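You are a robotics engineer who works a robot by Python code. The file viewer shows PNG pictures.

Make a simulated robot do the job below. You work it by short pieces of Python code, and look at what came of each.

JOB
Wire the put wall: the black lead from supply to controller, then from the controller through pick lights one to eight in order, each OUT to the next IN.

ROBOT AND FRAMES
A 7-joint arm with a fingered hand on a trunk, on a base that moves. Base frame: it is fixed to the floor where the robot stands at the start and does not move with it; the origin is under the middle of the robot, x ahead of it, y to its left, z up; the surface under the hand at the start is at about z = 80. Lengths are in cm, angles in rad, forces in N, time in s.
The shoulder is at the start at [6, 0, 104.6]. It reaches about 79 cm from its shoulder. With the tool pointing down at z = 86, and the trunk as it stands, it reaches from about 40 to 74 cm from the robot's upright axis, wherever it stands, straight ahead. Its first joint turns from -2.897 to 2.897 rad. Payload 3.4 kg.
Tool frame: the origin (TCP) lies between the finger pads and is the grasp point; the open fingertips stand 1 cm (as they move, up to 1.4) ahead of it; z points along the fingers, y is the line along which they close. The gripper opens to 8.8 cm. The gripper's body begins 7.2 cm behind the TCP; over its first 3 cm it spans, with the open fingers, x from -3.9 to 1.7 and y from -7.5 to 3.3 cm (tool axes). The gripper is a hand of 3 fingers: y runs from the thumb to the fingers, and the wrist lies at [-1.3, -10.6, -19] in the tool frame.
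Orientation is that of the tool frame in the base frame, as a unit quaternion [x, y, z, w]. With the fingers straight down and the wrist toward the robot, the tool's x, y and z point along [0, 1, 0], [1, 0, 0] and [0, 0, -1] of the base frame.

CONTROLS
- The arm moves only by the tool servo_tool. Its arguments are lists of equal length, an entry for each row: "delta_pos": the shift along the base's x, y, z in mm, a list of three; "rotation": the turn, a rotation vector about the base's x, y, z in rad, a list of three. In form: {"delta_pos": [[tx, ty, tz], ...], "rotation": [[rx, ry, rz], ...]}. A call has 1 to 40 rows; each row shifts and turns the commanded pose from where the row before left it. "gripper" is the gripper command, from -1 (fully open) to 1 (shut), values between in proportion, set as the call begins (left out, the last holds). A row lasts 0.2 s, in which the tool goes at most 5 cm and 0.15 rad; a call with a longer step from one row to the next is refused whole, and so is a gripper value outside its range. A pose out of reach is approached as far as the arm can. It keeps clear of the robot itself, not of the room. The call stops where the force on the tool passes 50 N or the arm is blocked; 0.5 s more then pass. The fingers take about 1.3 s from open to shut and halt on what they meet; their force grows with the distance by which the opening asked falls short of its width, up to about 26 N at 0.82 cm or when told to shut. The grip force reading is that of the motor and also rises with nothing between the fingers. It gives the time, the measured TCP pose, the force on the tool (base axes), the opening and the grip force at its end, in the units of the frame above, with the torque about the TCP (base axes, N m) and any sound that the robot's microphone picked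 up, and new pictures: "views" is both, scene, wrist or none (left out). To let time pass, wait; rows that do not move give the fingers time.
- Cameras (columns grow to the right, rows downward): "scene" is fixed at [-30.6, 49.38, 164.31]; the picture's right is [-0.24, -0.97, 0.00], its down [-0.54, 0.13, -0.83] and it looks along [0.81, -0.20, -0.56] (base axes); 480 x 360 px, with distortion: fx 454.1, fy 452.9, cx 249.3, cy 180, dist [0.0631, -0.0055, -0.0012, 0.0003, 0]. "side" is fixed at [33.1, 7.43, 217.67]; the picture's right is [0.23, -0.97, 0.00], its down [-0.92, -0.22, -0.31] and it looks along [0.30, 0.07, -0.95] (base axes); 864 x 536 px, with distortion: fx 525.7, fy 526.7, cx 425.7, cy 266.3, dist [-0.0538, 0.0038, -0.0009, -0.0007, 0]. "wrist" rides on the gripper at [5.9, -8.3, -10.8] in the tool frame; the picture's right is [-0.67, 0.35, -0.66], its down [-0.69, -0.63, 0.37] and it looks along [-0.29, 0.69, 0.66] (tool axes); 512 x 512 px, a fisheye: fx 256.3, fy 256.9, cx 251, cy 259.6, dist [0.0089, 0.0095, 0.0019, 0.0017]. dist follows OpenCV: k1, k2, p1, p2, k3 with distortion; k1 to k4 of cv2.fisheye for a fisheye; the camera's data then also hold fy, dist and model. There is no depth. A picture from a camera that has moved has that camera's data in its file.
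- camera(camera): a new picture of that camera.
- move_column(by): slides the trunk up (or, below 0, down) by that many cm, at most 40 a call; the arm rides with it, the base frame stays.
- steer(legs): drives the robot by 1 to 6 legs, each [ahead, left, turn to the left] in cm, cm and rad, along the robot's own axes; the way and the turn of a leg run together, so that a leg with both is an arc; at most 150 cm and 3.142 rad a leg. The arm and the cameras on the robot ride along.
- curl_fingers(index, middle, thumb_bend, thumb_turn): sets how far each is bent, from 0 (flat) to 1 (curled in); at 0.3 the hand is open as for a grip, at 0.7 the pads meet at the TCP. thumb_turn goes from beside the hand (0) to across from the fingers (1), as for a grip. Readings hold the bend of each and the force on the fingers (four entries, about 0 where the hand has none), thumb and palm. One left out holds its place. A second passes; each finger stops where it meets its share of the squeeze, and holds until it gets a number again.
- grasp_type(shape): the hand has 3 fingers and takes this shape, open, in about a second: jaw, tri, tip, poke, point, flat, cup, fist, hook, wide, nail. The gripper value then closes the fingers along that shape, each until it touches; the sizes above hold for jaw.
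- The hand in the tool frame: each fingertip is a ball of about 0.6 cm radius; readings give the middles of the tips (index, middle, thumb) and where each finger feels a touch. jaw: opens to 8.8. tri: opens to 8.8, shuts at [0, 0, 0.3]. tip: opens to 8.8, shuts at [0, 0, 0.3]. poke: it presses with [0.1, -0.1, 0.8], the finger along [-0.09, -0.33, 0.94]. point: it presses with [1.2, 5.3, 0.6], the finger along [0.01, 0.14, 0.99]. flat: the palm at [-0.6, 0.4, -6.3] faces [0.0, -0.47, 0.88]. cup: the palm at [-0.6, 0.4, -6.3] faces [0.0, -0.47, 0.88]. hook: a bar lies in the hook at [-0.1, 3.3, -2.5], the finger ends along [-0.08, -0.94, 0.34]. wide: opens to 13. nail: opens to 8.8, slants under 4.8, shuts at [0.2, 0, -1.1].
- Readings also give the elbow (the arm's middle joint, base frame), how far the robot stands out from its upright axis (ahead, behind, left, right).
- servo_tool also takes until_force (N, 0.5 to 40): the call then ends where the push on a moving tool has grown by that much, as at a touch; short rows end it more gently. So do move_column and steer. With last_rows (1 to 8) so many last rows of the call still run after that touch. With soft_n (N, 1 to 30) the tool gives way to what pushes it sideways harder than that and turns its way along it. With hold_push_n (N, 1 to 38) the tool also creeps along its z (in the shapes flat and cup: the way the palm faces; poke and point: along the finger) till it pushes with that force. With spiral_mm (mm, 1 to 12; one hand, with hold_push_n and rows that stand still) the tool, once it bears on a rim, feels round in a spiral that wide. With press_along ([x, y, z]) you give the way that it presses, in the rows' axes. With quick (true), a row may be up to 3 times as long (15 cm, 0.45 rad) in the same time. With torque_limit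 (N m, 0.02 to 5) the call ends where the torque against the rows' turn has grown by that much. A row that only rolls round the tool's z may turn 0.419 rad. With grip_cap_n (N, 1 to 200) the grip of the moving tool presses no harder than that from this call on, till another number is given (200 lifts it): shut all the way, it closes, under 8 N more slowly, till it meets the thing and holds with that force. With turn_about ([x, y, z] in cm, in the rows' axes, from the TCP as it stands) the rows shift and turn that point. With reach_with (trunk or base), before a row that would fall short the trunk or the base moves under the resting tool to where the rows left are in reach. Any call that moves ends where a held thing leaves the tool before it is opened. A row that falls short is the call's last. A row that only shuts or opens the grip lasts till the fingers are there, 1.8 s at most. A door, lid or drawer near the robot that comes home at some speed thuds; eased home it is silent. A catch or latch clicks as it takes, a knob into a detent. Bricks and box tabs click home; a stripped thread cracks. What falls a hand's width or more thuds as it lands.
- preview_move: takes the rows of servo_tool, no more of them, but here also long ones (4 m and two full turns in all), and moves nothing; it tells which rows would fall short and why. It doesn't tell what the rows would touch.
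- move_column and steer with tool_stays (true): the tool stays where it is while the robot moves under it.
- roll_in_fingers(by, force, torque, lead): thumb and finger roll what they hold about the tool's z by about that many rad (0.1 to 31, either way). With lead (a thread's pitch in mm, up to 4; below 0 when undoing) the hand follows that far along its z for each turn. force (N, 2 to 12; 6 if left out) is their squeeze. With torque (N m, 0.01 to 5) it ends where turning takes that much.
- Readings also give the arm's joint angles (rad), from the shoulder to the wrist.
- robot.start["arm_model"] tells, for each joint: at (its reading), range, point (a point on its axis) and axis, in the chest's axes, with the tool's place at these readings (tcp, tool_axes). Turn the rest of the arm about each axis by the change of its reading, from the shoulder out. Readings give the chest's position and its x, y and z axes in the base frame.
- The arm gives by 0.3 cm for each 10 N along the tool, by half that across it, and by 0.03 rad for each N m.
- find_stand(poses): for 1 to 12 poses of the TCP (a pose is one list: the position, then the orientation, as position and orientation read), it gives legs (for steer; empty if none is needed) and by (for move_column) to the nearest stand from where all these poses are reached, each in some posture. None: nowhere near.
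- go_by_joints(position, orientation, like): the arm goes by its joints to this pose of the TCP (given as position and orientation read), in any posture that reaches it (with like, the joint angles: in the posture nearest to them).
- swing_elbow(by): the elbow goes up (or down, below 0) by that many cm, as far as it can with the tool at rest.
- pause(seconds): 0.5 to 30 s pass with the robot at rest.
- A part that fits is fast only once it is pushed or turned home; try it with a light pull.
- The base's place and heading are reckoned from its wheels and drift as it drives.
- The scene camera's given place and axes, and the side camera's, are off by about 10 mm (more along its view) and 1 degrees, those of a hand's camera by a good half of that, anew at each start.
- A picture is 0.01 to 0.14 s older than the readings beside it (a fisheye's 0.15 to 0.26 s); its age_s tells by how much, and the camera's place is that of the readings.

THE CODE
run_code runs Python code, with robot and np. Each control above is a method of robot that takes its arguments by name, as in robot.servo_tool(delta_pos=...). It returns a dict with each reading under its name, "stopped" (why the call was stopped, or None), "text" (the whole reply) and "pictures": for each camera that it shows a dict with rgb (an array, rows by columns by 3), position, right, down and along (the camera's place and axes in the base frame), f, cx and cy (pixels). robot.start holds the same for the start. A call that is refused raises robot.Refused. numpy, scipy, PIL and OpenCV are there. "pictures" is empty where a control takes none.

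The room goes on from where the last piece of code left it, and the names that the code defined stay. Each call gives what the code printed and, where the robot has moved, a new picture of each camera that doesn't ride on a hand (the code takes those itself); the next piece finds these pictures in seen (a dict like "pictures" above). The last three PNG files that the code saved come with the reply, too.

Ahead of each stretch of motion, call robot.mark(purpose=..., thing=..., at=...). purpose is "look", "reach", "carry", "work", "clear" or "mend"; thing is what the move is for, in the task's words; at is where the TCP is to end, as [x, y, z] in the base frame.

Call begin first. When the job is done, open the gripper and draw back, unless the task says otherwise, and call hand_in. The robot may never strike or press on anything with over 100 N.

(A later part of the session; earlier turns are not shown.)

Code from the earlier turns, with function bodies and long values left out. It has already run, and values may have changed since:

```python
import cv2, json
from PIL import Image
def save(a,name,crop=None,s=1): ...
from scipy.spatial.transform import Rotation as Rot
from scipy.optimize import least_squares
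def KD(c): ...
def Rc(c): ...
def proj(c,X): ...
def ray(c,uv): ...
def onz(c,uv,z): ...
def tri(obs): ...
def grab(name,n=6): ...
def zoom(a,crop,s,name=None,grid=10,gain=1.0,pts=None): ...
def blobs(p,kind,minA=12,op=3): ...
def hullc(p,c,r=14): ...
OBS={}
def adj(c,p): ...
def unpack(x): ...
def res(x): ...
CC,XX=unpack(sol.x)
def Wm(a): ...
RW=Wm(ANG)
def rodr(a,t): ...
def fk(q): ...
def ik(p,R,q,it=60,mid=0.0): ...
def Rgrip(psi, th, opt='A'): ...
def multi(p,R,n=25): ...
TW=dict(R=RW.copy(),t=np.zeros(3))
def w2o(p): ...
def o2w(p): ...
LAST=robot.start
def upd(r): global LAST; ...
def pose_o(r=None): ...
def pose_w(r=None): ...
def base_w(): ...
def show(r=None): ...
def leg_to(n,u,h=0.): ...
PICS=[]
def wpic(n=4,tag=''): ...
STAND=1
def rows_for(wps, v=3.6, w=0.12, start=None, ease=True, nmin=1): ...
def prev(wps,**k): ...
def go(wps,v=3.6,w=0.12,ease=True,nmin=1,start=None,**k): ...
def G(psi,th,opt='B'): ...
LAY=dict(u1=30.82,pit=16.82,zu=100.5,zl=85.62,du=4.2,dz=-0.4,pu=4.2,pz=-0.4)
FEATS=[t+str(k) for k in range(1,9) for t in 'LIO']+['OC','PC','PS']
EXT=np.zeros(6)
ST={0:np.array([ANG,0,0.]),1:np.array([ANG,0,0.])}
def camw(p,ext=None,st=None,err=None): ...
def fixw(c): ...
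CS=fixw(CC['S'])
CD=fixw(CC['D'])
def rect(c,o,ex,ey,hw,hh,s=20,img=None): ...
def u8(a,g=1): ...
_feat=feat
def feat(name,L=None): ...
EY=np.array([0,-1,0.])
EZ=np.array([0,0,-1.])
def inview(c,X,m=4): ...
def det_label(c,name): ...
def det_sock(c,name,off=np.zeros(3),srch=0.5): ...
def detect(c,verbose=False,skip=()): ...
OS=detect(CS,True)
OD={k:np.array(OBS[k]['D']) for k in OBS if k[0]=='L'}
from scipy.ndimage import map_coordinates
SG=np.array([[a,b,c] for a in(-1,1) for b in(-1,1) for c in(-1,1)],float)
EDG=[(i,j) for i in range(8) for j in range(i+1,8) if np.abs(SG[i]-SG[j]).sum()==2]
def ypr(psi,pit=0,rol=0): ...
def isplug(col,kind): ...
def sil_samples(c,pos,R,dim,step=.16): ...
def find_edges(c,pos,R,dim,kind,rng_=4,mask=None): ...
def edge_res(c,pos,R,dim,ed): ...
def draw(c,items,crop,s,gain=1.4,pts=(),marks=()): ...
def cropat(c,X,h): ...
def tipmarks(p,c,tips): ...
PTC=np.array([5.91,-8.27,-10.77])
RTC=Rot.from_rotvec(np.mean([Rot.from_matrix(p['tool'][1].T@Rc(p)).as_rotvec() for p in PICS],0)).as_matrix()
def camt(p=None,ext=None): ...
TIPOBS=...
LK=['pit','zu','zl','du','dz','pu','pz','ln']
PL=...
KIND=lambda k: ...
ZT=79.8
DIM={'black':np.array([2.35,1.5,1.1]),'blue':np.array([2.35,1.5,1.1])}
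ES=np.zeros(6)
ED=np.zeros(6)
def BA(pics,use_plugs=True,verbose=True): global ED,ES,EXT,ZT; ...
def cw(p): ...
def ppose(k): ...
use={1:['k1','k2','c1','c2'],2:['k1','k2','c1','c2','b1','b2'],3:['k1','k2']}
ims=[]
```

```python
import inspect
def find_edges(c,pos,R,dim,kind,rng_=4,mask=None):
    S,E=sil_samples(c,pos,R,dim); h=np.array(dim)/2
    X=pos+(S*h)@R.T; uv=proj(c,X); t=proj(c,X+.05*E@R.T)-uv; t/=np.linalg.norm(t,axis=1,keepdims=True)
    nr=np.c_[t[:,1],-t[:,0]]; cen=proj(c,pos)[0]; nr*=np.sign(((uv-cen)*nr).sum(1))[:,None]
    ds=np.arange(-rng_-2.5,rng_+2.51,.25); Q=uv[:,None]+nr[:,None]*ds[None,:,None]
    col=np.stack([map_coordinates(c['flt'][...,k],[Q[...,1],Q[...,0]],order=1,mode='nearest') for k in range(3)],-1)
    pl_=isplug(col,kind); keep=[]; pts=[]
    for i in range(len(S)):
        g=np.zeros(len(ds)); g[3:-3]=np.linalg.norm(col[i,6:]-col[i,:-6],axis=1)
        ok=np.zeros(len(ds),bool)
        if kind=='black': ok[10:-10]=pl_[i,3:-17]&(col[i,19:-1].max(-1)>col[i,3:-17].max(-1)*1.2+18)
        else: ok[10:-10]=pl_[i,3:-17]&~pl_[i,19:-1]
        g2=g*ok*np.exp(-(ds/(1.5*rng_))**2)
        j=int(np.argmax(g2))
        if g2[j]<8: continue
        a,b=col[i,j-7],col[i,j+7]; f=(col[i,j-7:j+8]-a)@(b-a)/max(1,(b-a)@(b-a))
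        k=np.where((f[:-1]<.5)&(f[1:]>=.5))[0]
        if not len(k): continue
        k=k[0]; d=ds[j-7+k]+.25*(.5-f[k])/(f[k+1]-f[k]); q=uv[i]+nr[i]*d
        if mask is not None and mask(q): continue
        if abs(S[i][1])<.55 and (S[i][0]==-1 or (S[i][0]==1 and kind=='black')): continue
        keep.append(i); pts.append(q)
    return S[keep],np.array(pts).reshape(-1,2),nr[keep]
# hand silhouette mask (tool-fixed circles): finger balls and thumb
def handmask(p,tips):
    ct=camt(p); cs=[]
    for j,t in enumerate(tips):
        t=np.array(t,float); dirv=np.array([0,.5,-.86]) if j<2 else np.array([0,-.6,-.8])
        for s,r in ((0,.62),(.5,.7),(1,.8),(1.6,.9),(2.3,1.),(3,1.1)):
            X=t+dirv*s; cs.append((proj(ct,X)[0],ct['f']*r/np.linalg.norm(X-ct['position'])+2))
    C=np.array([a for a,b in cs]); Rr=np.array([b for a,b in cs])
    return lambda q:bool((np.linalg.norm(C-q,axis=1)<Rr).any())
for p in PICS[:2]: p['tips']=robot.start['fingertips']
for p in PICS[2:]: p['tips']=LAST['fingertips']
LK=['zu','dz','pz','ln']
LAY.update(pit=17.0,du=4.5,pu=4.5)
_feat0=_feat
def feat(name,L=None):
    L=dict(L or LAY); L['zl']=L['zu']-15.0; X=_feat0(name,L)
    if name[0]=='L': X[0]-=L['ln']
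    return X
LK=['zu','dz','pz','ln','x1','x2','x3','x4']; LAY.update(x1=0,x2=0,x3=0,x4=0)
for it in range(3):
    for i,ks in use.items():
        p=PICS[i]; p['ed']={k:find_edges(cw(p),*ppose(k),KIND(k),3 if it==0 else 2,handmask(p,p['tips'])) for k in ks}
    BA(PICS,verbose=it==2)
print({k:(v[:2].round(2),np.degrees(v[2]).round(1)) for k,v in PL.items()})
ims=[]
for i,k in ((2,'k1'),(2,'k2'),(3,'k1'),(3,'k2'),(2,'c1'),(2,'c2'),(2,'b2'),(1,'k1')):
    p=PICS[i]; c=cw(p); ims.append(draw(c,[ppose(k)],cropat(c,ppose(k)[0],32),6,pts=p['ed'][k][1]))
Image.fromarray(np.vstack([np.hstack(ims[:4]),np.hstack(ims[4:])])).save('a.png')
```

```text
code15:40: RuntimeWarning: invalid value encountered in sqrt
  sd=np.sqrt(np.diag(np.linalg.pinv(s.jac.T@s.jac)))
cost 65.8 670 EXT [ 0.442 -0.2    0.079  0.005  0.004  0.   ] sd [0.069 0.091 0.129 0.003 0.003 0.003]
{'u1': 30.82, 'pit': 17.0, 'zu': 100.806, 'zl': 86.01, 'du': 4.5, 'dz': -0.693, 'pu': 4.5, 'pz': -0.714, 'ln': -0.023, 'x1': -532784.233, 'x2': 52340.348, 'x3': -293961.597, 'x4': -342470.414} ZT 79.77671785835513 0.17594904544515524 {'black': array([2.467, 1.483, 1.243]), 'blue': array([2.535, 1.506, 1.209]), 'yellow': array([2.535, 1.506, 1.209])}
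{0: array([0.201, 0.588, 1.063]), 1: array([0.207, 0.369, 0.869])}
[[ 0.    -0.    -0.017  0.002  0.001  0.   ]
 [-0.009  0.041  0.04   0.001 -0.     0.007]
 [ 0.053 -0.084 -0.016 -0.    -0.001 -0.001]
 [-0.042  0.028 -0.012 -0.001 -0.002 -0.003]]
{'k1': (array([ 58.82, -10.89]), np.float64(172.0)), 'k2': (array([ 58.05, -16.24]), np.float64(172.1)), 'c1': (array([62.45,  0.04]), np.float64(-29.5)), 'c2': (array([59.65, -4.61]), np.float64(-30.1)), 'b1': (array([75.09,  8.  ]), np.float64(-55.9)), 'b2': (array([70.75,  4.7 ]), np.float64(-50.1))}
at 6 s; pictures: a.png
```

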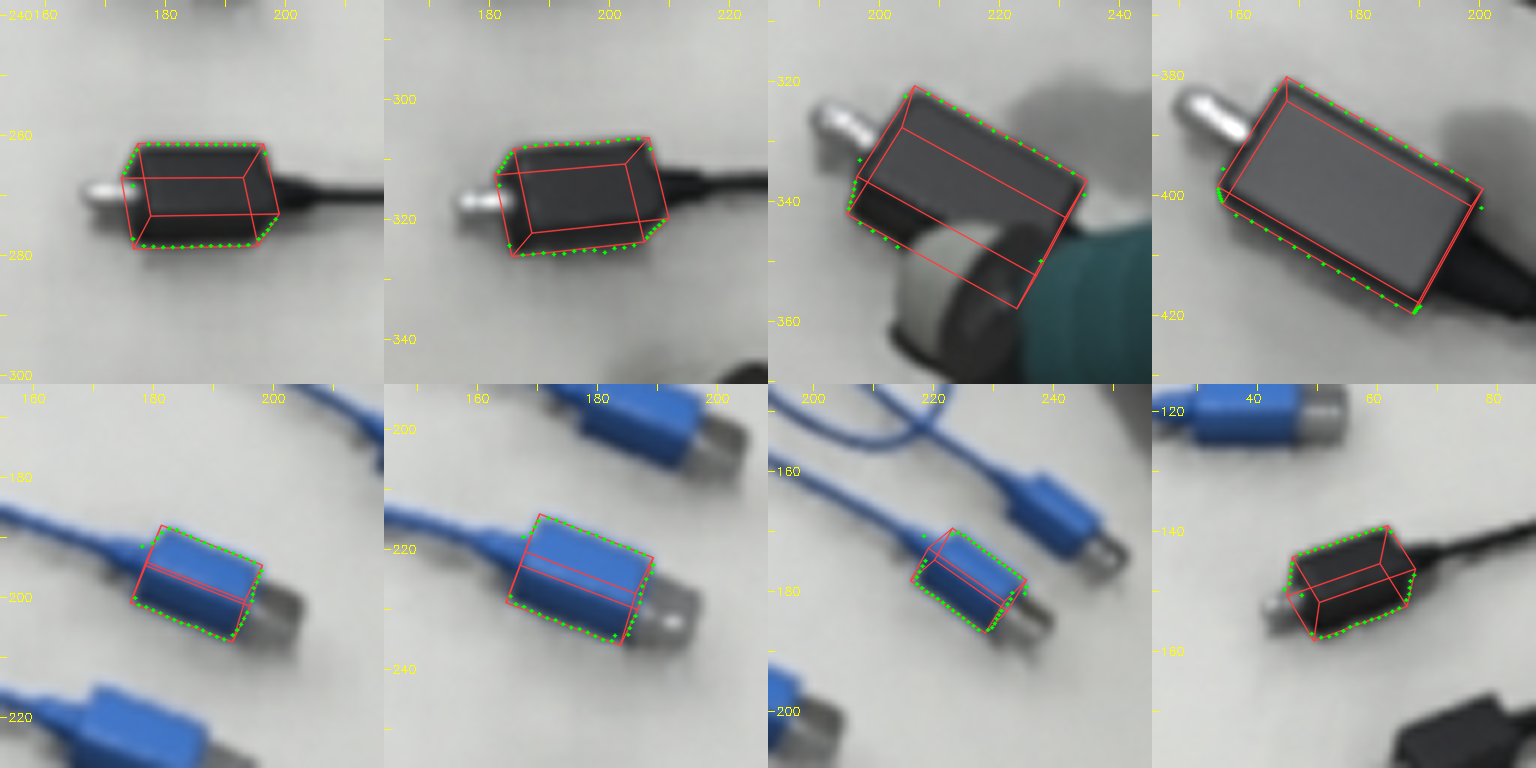

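```python
for k in('x1','x2','x3','x4'): LAY[k]=0.
def setTW(s=None):
    st=ST[STAND if s is None else s]; TW['R']=Wm(st[0]); TW['t']=np.array([st[1],st[2],0.])
setTW()
def grasp_pose(c,psi,th,opt,ahead=0.15,lift=0.0,tips=None):
    R=G(psi,th,opt); d=np.array([np.cos(np.radians(psi)),np.sin(np.radians(psi)),0])
    tips=np.array([[.55,1.5,.33],[-.94,1.5,.37],[-.04,-1.5,.3]] if tips is None else tips)
    low=(tips@R.T)[:,2].min()
    p=np.array([c[0],c[1],0.])-d*ahead+R[:,1]*.05; p[2]=ZT+.62-low+lift
    return p,R
gp,gR=grasp_pose(PL['k1'],172,22,'B'); print(gp)
go([(gp+[0,0,.55],gR)],v=2.5,gripper=0.2)
wpic(tag='pre k1'); PICS[-1]['tips']=LAST['fingertips']
r=upd(robot.servo_tool(delta_pos=[[0,0,-1]]*10,rotation=[[0,0,0]]*10,until_force=2.0)); show(); print(r['text'])
p=PICS[-1]; c=cw(p)
Image.fromarray(draw(c,[ppose('k1'),ppose('k2')],np.array((150,240,330,420)),5,marks=tipmarks(p,c,p['tips']))).save('a.png')
```

```text
[ 58.971 -10.858  81.092]
t 7.4 stop None W [ 58.77 -10.88  81.74] F [-0.4  0.5 -0.7] open 3.45 0.1 q [ 0.51  1.05  0.25  1.18  0.36  1.41 -1.78] chest 104.61
    {"joints allow a turn about the tool's z of": [3.84, -0.698]}
   err [-0.2  -0.02  0.1 ] [ 0.18  0.12 -0.04]
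t 9.3 stop stopped in row 7: the force on the tool changed by as much as was asked; the commanded pose now lies on the row's line, as far along as the tool got W [ 58.86 -10.9   81.47] F [-1.2  0.2  2.1] open 3.42 0.2 q [ 0.51  1.06  0.25  1.17  0.36  1.41 -1.78] chest 104.6
    {'touch': [None, [-1.28, 2.24, 1.02], None], "joints allow a turn about the tool's z of": [3.84, -0.698], 'stopped in row 7': "the force on the tool changed by as much as was asked; the commanded pose now lies on the row's line, as far along as the tool got"}
t: 9.3
position: [60.21, 2.3, 81.47]
orientation: [-0.033, 0.981, -0.003, -0.191]
contact_force: [-1.2, 0.0, 2.1]
moment: [0.03, 0.01, -0.02]
opening: 3.42
finger_force: 0.2
shape: jaw
bend: [0.55, 0.54, 0.55, 1.0]
finger forces: [0.1, 1.4, 0.1, 0.0, 0.1, 0.0]
fingertips: [[0.5, 2.34, 0.32], [-0.93, 2.28, 0.3], [-0.02, -2.45, 0.29]]
touch: [-, [-1.28, 2.24, 1.02], -]
joint angles: [0.51, 1.065, 0.25, 1.173, 0.356, 1.412, -1.778]
elbow: [42.19, -6.48, 114.06]
joints allow a turn about the tool's z of: [3.84, -0.698]
trunk travel left (down, up): [-51.9, 7.1]
robot x, y, heading: [12.97, -0.81, 0.206]
stands out: [59.3, 27.1, 28.0, 27.2]
chest position: [12.91, -1.25, 104.6]
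chest axes: [[0.9784, 0.2065, 0.0], [-0.2065, 0.9784, -0.0002], [-0.0001, 0.0002, 1.0]]
stopped in row 7: the force on the tool changed by as much as was asked; the commanded pose now lies on the row's line, as far along as the tool got
at 9 s; pictures: scene, side, a.png
```

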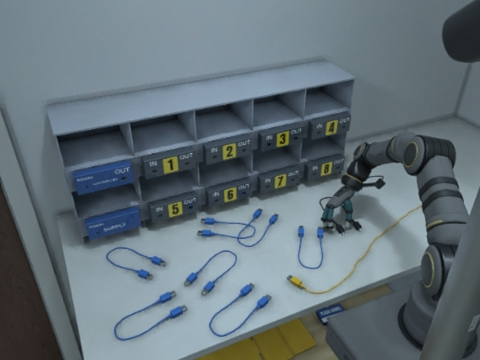

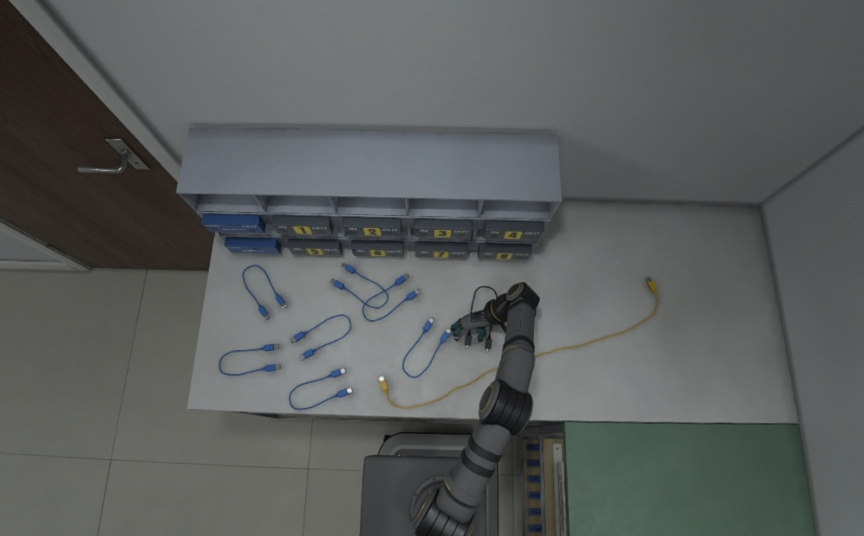

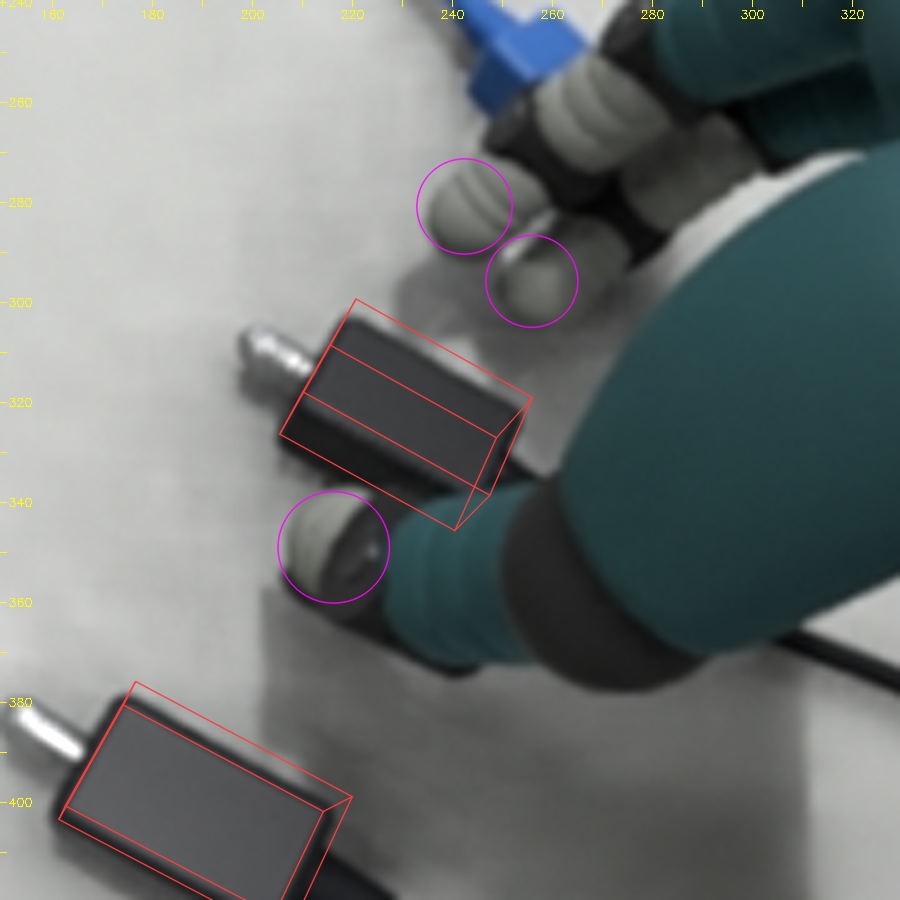

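```python
ZT=80.03
robot.mark(purpose='reach',thing='black lead plug',at=LAST['position'])
r=upd(robot.servo_tool(delta_pos=[[0,0,0]],rotation=[[0,0,0]],gripper=1.0)); show(); print(r['text'])
p=wpic(tag='grip k1'); p['tips']=LAST['fingertips']; c=cw(p)
def touchw():
    P_,R_=pose_w()
    return [None if t is None else (P_+R_@np.array(t)).round(2) for t in LAST.get('touch',[])]
print(touchw())
Image.fromarray(draw(c,[],np.array((170,250,310,390)),6,marks=tipmarks(p,c,p['tips']))).save('a.png')
```

```text
t 10.9 stop None W [ 58.86 -10.87  81.44] F [ 0.4  0.2 -0.6] open 1.07 18.4 q [ 0.51  1.06  0.25  1.17  0.36  1.41 -1.78] chest 104.6
    {'mean force': [-0.24, 0.52, 1.11], 'touch': [[0.51, 0.83, 0.28], [-0.91, 0.66, 0.36], [0.01, -0.78, 0.28]], "joints allow a turn about the tool's z of": [3.84, -0.698]}
t: 10.9
position: [60.21, 2.33, 81.44]
orientation: [-0.032, 0.981, -0.006, -0.192]
contact_force: [0.3, 0.3, -0.6]
mean force: [-0.24, 0.52, 1.11]
moment: [-0.02, -0.01, -0.02]
opening: 1.07
finger_force: 18.4
shape: jaw
bend: [0.66, 0.66, 0.64, 1.0]
finger forces: [14.5, 8.5, 0.1, 0.0, 23.1, 0.1]
fingertips: [[0.51, 1.01, 0.35], [-0.9, 1.12, 0.27], [0.01, -1.19, 0.17]]
touch: [[0.51, 0.83, 0.28], [-0.91, 0.66, 0.36], [0.01, -0.78, 0.28]]
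joint angles: [0.508, 1.065, 0.25, 1.173, 0.356, 1.41, -1.777]
elbow: [42.19, -6.48, 114.06]
joints allow a turn about the tool's z of: [3.84, -0.698]
trunk travel left (down, up): [-51.9, 7.1]
robot x, y, heading: [12.97, -0.81, 0.206]
stands out: [59.3, 27.1, 28.0, 27.2]
chest position: [12.92, -1.25, 104.6]
chest axes: [[0.9784, 0.2065, -0.0001], [-0.2065, 0.9784, -0.0002], [0.0, 0.0002, 1.0]]
[array([58.41, -9.96, 81.37]), array([ 59.66, -10.31,  80.76]), array([ 58.64, -11.62,  81.18])]
at 11 s; pictures: scene, side, a.png
```

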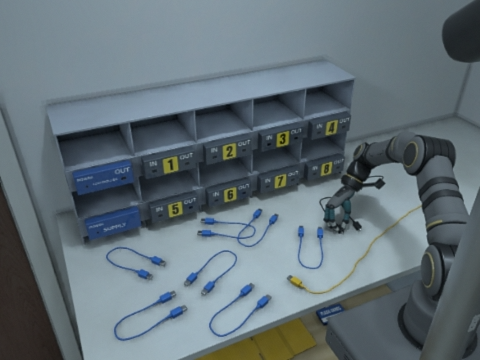

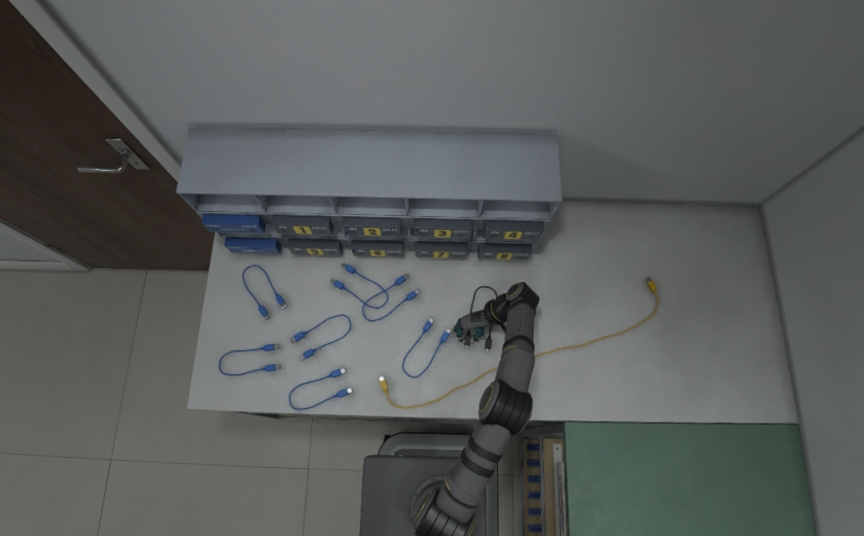

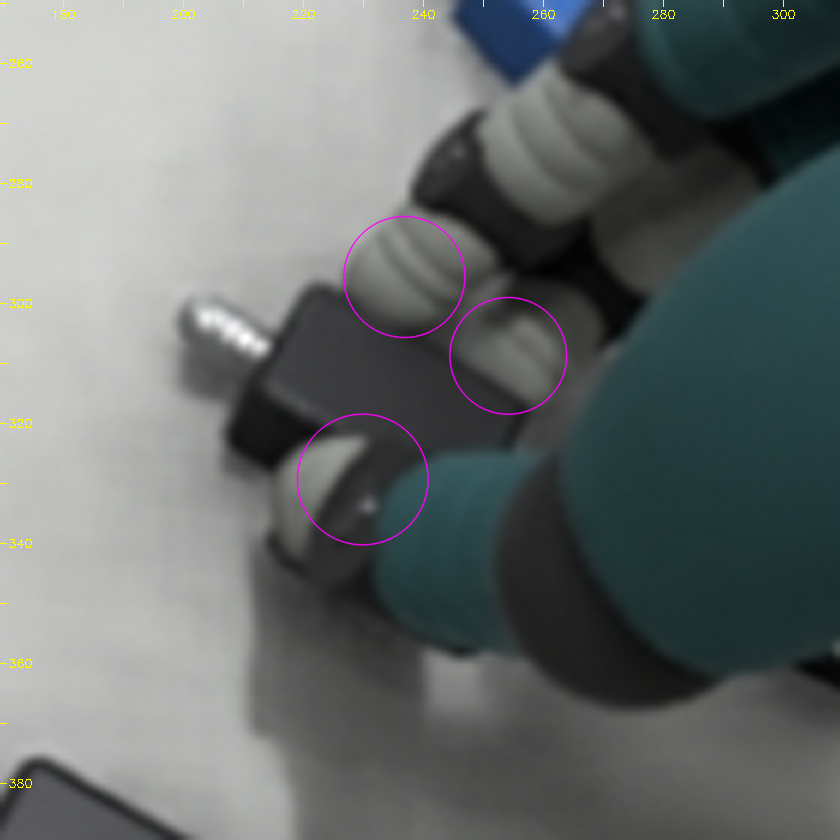

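```python
DIM={'black':np.array([2.5,1.5,1.22]),'blue':np.array([2.53,1.5,1.21])}; DIM['yellow']=DIM['blue']
def fit_box(views,pos,R,kind,sp=(.15,.15,.15),sr=(4,4,4),its=(4,2.5,2),extra=None):
    # views: list of (camera, mask); priors in the plug's own axes
    x=np.zeros(6); d=DIM[kind]; sp=np.array(sp); sr=np.radians(sr)
    P_=lambda x:(pos+R@x[:3],R@Rot.from_rotvec(x[3:]).as_matrix())
    for rg in its:
        eds=[find_edges(c,*P_(x),d,kind,rg,m) for c,m in views]
        def f(x):
            a,b=P_(x); r=[edge_res(c,a,b,d,e)/.6 for (c,m),e in zip(views,eds)]
            r=np.concatenate(r); r=np.sign(r)*np.sqrt(2*np.log1p(r*r/2))
            return np.r_[r,x[:3]/sp,x[3:]/sr,extra(a,b) if extra else []]
        s=least_squares(f,x); x=s.x
    sd=np.sqrt(np.diag(np.linalg.inv(s.jac.T@s.jac)))
    return P_(x)+(eds,np.r_[x[:3],np.degrees(x[3:])],np.r_[sd[:3],np.degrees(sd[3:])],np.sqrt(2*s.cost/len(s.fun)))
def Rplug_t(th,opt):  # nominal plug axes in the tool frame
    return G(0,th,opt).T
NOSE={'black':2.25,'blue':2.55,'yellow':2.55}
def inhand(p,th,opt,kind,prior=None,sp=(.2,.08,.12),sr=(5,5,5),name='a.png',**k):
    ct=camt(p); Rn=Rplug_t(th,opt)
    pos,R=prior if prior is not None else (Rn@np.array([.15,0,-.78])+[0,-.03,0],Rn)
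    a,b,eds,x,sd,rms=fit_box([(ct,handmask(p,p['tips']))],pos,R,kind,sp,sr,**k)
    e=Rot.from_matrix(Rn.T@b).as_euler('ZYX',degrees=True)
    print('in hand: centre',(Rn.T@a).round(2),'yaw,pitch-up,roll',np.round([e[0],-e[1],e[2]],1),'tip',(Rn.T@(a+b[:,0]*NOSE[kind])).round(2),'sd',sd.round(2),'n',len(eds[0][0]),'rms',round(rms,2))
    it=[(a,b,DIM[kind]),(a+b[:,0]*(1.3+NOSE[kind])/2,b,[NOSE[kind]-1.3]+([.5,.5] if kind=='black' else [1.17,.8]))]
    im=draw(ct,it,cropat(ct,a,50),8,pts=eds[0][1],gain=1.5)
    if name: Image.fromarray(im).save(name)
    return a,b,im
H=inhand(PICS[-1],22,'B','black')
robot.mark(purpose='carry',thing='black lead',at=w2o([79.3,52.3,86]).tolist())
P_,R_=pose_w()
go([(P_+[0,0,3],None),([58,-10,95],G(160,22))],v=3)
p=wpic(tag='lift k1'); p['tips']=LAST['fingertips']; print(LAST['touch'],LAST['finger forces'])
H=inhand(p,22,'B','black',H[:2],name='b.png')
zoom(p['flt'],(0,0,512,512),2,'c.png',gain=1.3,grid=20)
```

```text
in hand: centre [ 0.08  0.1  -0.86] yaw,pitch-up,roll [-0.4 -1.6  0.9] tip [ 2.33  0.09 -0.92] sd [0.02 0.05 0.1  4.91 2.6  1.92] n 9 rms 0.36
t 13.0 stop None W [58.09 -9.84 94.94] F [-0.2 -0.2  0.4] open 0.97 18.5 q [ 0.58  0.68  0.28  1.38  0.48  1.47 -1.56] chest 104.61
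    {'touch': [[0.66, 0.85, 0.31], [-0.9, 0.73, 0.36], [0.13, -0.91, 0.2]], "joints allow a turn about the tool's z of": [3.491, -0.698]}
   err [ 0.09  0.16 -0.06] [-0.04  0.09 -0.02]
[[0.66, 0.85, 0.31], [-0.9, 0.73, 0.36], [0.13, -0.91, 0.2]] [10.6, 7.1, 0.0, 0.0, 17.8, 0.1]
in hand: centre [ 0.15  0.05 -0.8 ] yaw,pitch-up,roll [-2.3  0.2  0.5] tip [ 2.4  -0.04 -0.79] sd [0.02 0.06 0.1  4.87 2.21 1.82] n 10 rms 0.31
at 14 s; pictures: scene, side, a.png, b.png, c.png
```

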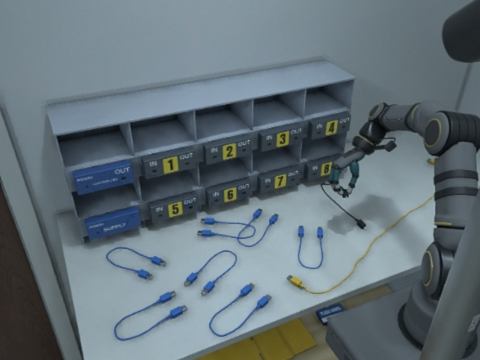

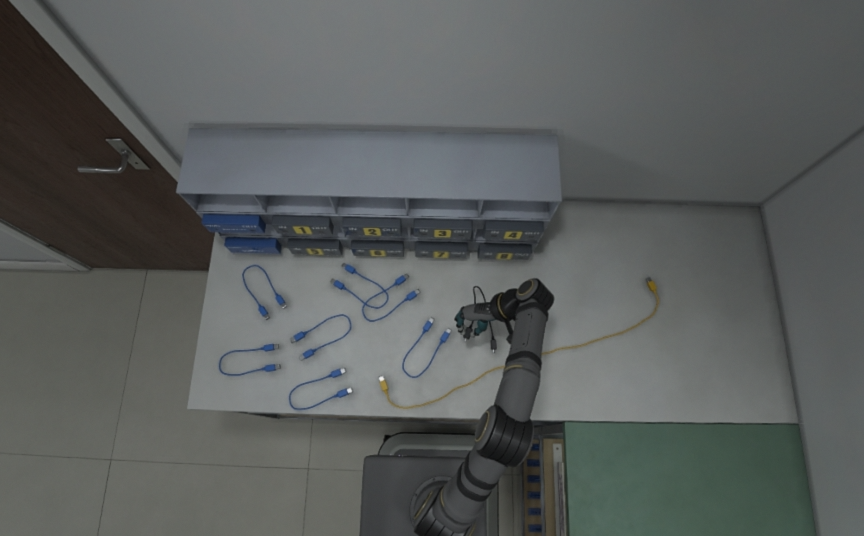

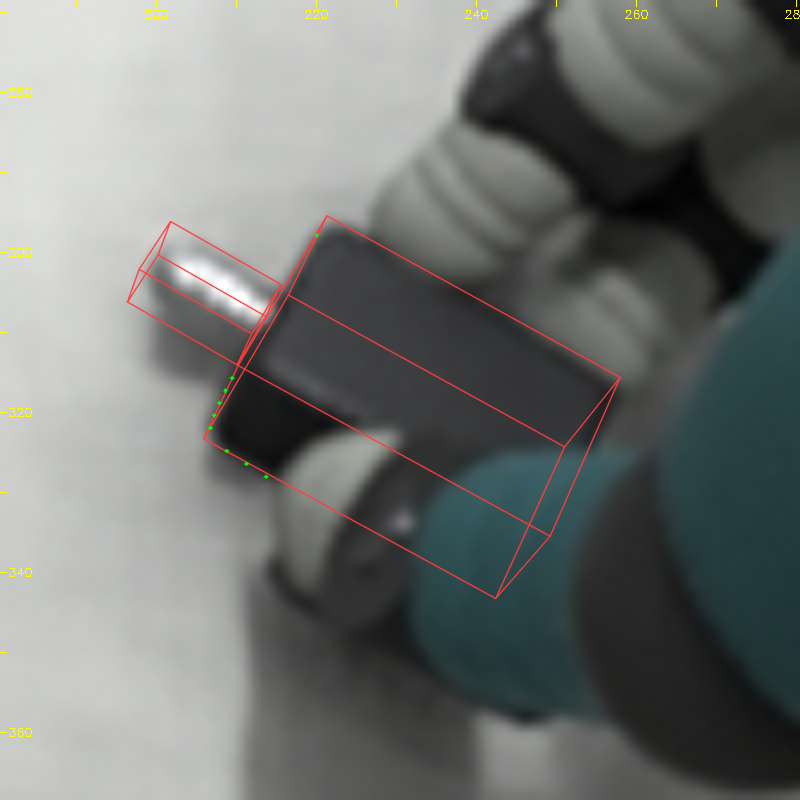

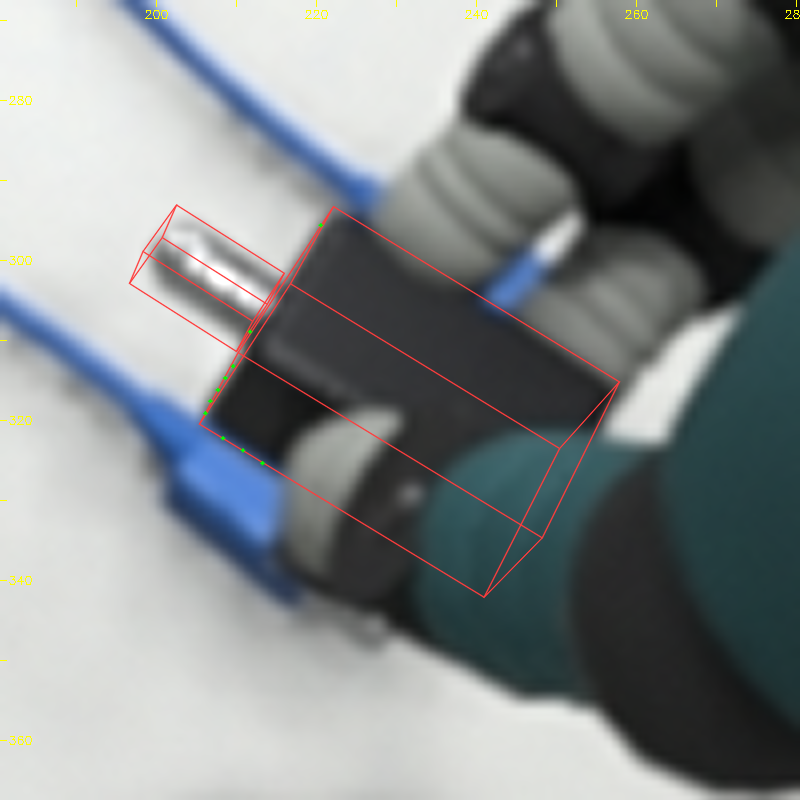

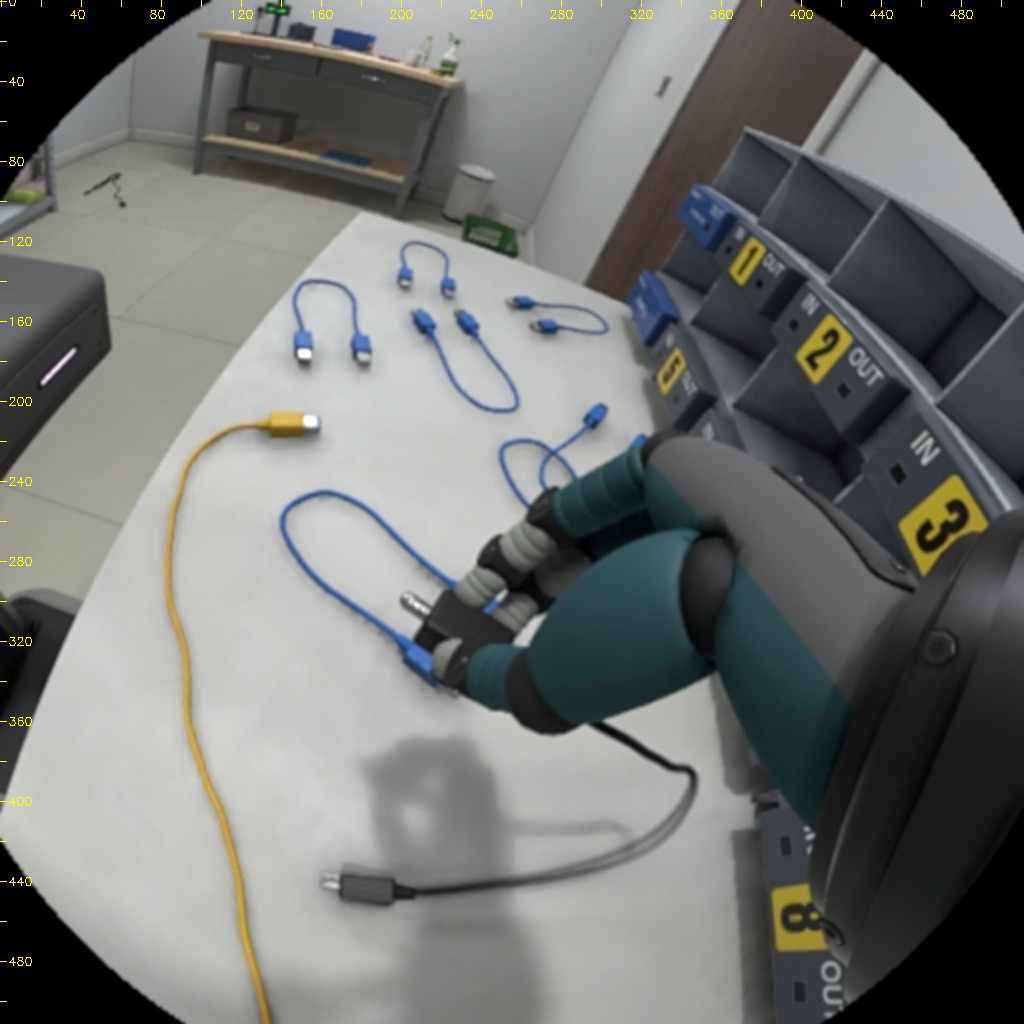

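```python
p=wpic(tag='lift k1 b'); p['tips']=LAST['fingertips']
H=inhand(p,22,'B','black',H[:2],name=None)
s=grab('scene',3); d=grab('side',3)
a=zoom(s['flt'],(290,130,400,250),6,gain=1.3); b=zoom(d['flt'],(430,260,540,380),6,gain=1.5)
Image.fromarray(np.hstack([a,b])).save('a.png')
zoom(p['flt'],(140,270,380,480),5,'b.png',gain=1.3)
```

```text
in hand: centre [ 0.15  0.04 -0.79] yaw,pitch-up,roll [-2.1  0.5  0.7] tip [ 2.4  -0.04 -0.77] sd [0.02 0.05 0.1  4.9  2.21 1.81] n 10 rms 0.14
at 14 s; pictures: a.png, b.png
```

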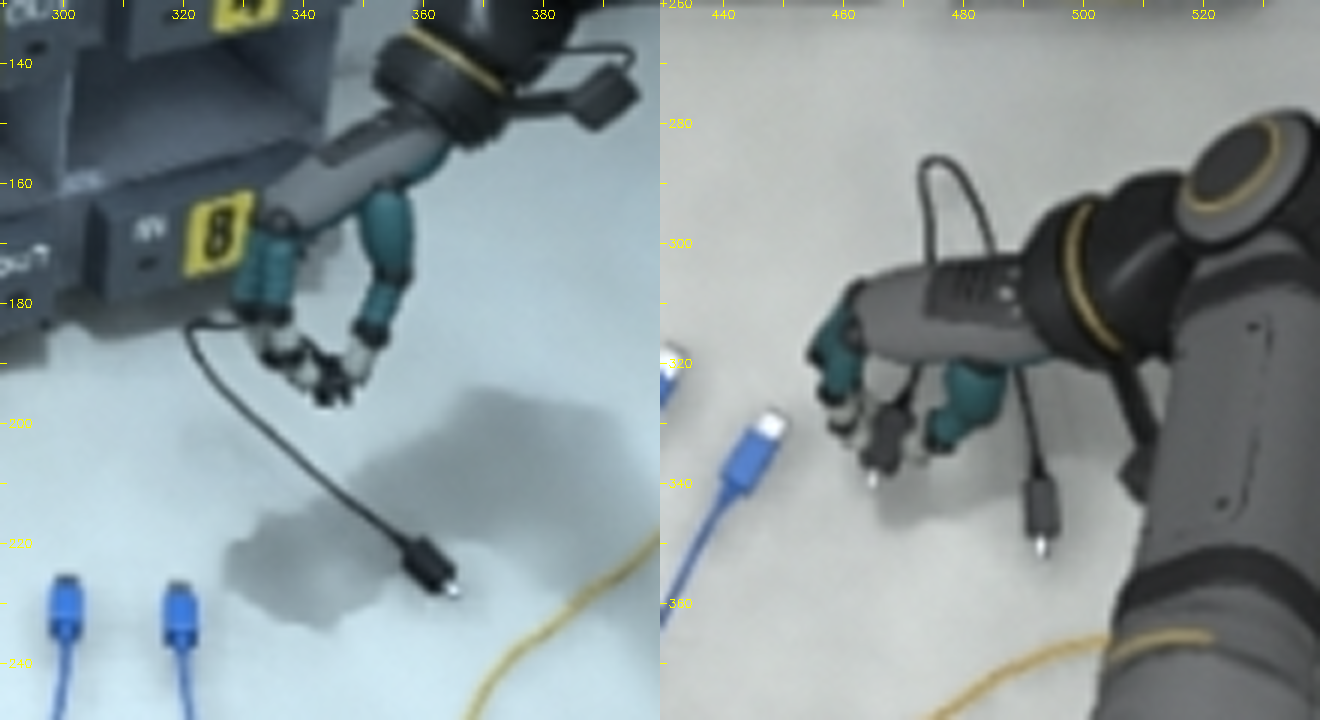

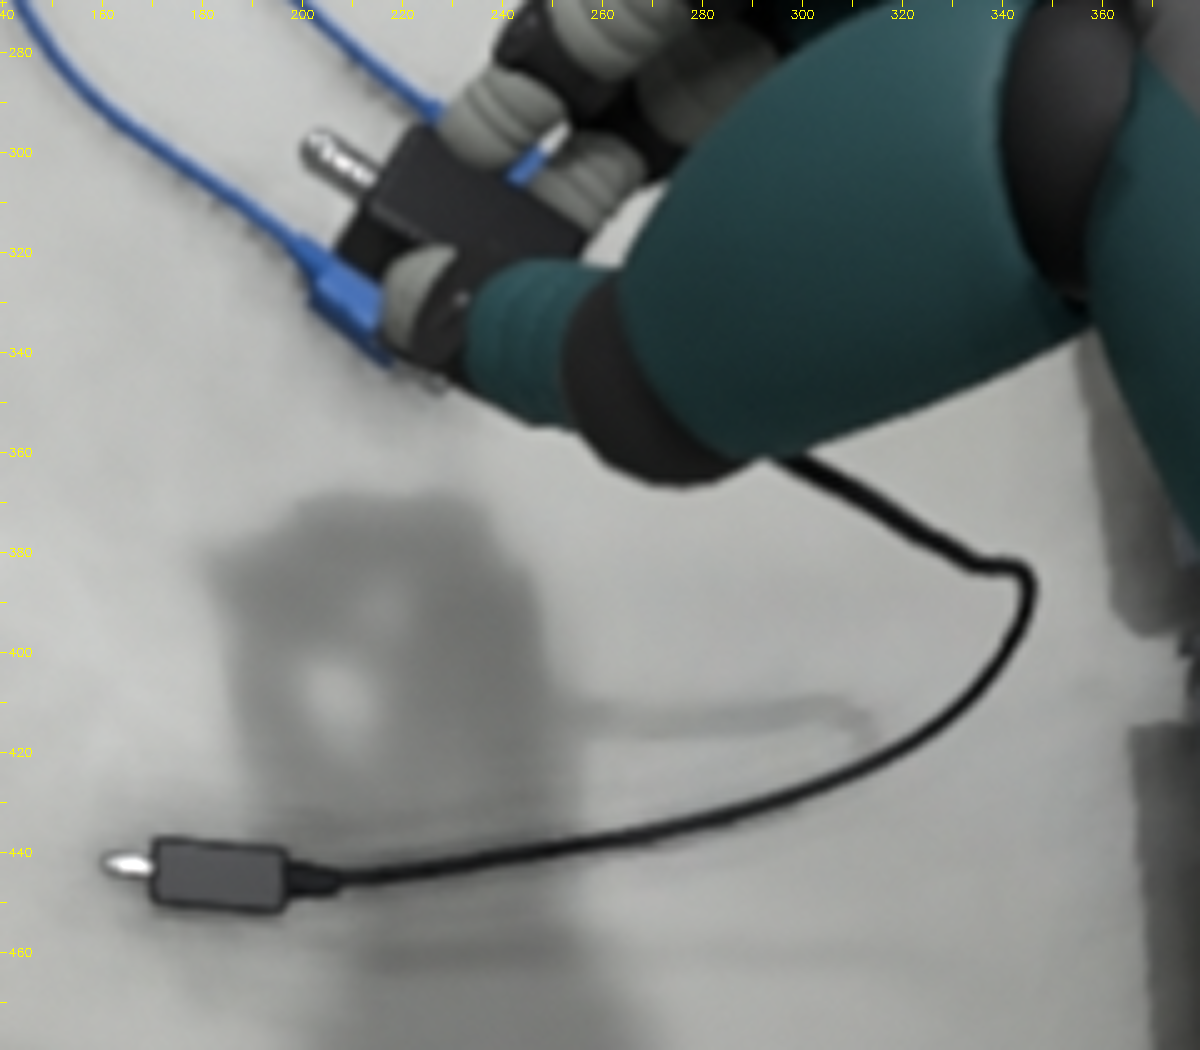

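```python
path=[([57,-8,106],G(135,22)),([56,-2,110],G(70,22)),([58,6,110],G(0,22))]
prev(path)
go(path,v=3,w=0.12)
robot.pause(seconds=1.0)
p=wpic(tag='hang k'); p['tips']=LAST['fingertips']; print(LAST['touch'],LAST['finger forces'])
H=inhand(p,22,'B','black',H[:2],name='c.png')
s=grab('scene',3); d=grab('side',3)
a=zoom(s['flt'],(220,90,380,290),4,gain=1.3); b=zoom(d['flt'],(330,240,490,440),4,gain=1.5)
Image.fromarray(np.hstack([a,b])).save('a.png')
zoom(p['flt'],(0,0,512,512),2,'b.png',gain=1.3,grid=20)
```

```text
26 rows: every row is in reach
fingertips at the last pose, as now bent (base frame): [[56.6, 17.6, 110.0], [55.4, 17.4, 109.3], [55.7, 19.8, 109.9]]
t 21.4 stop None W [ 57.96   5.97 110.12] F [-0.  -0.1  0.1] open 0.93 18.2 q [ 1.44 -0.66  1.55  1.61 -0.04  1.31  1.88] chest 104.49
    {'touch': [[0.43, 0.8, 0.31], [-0.77, 0.65, 0.42], [-0.06, -0.8, 0.18]], "joints allow a turn about the tool's z of": [1.396, -0.524]}
   err [-0.04 -0.03  0.12] [-0.16  0.46  0.03]
[[0.43, 0.8, 0.31], [-0.77, 0.65, 0.42], [-0.06, -0.8, 0.18]] [11.0, 6.2, 0.0, 0.0, 17.1, 0.0]
in hand: centre [ 0.1   0.04 -0.79] yaw,pitch-up,roll [-5.   1.8  0.6] tip [ 2.34 -0.15 -0.73] sd [0.02 0.06 0.1  4.86 2.24 1.82] n 10 rms 0.24
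at 23 s; pictures: scene, side, c.png, a.png, b.png
```

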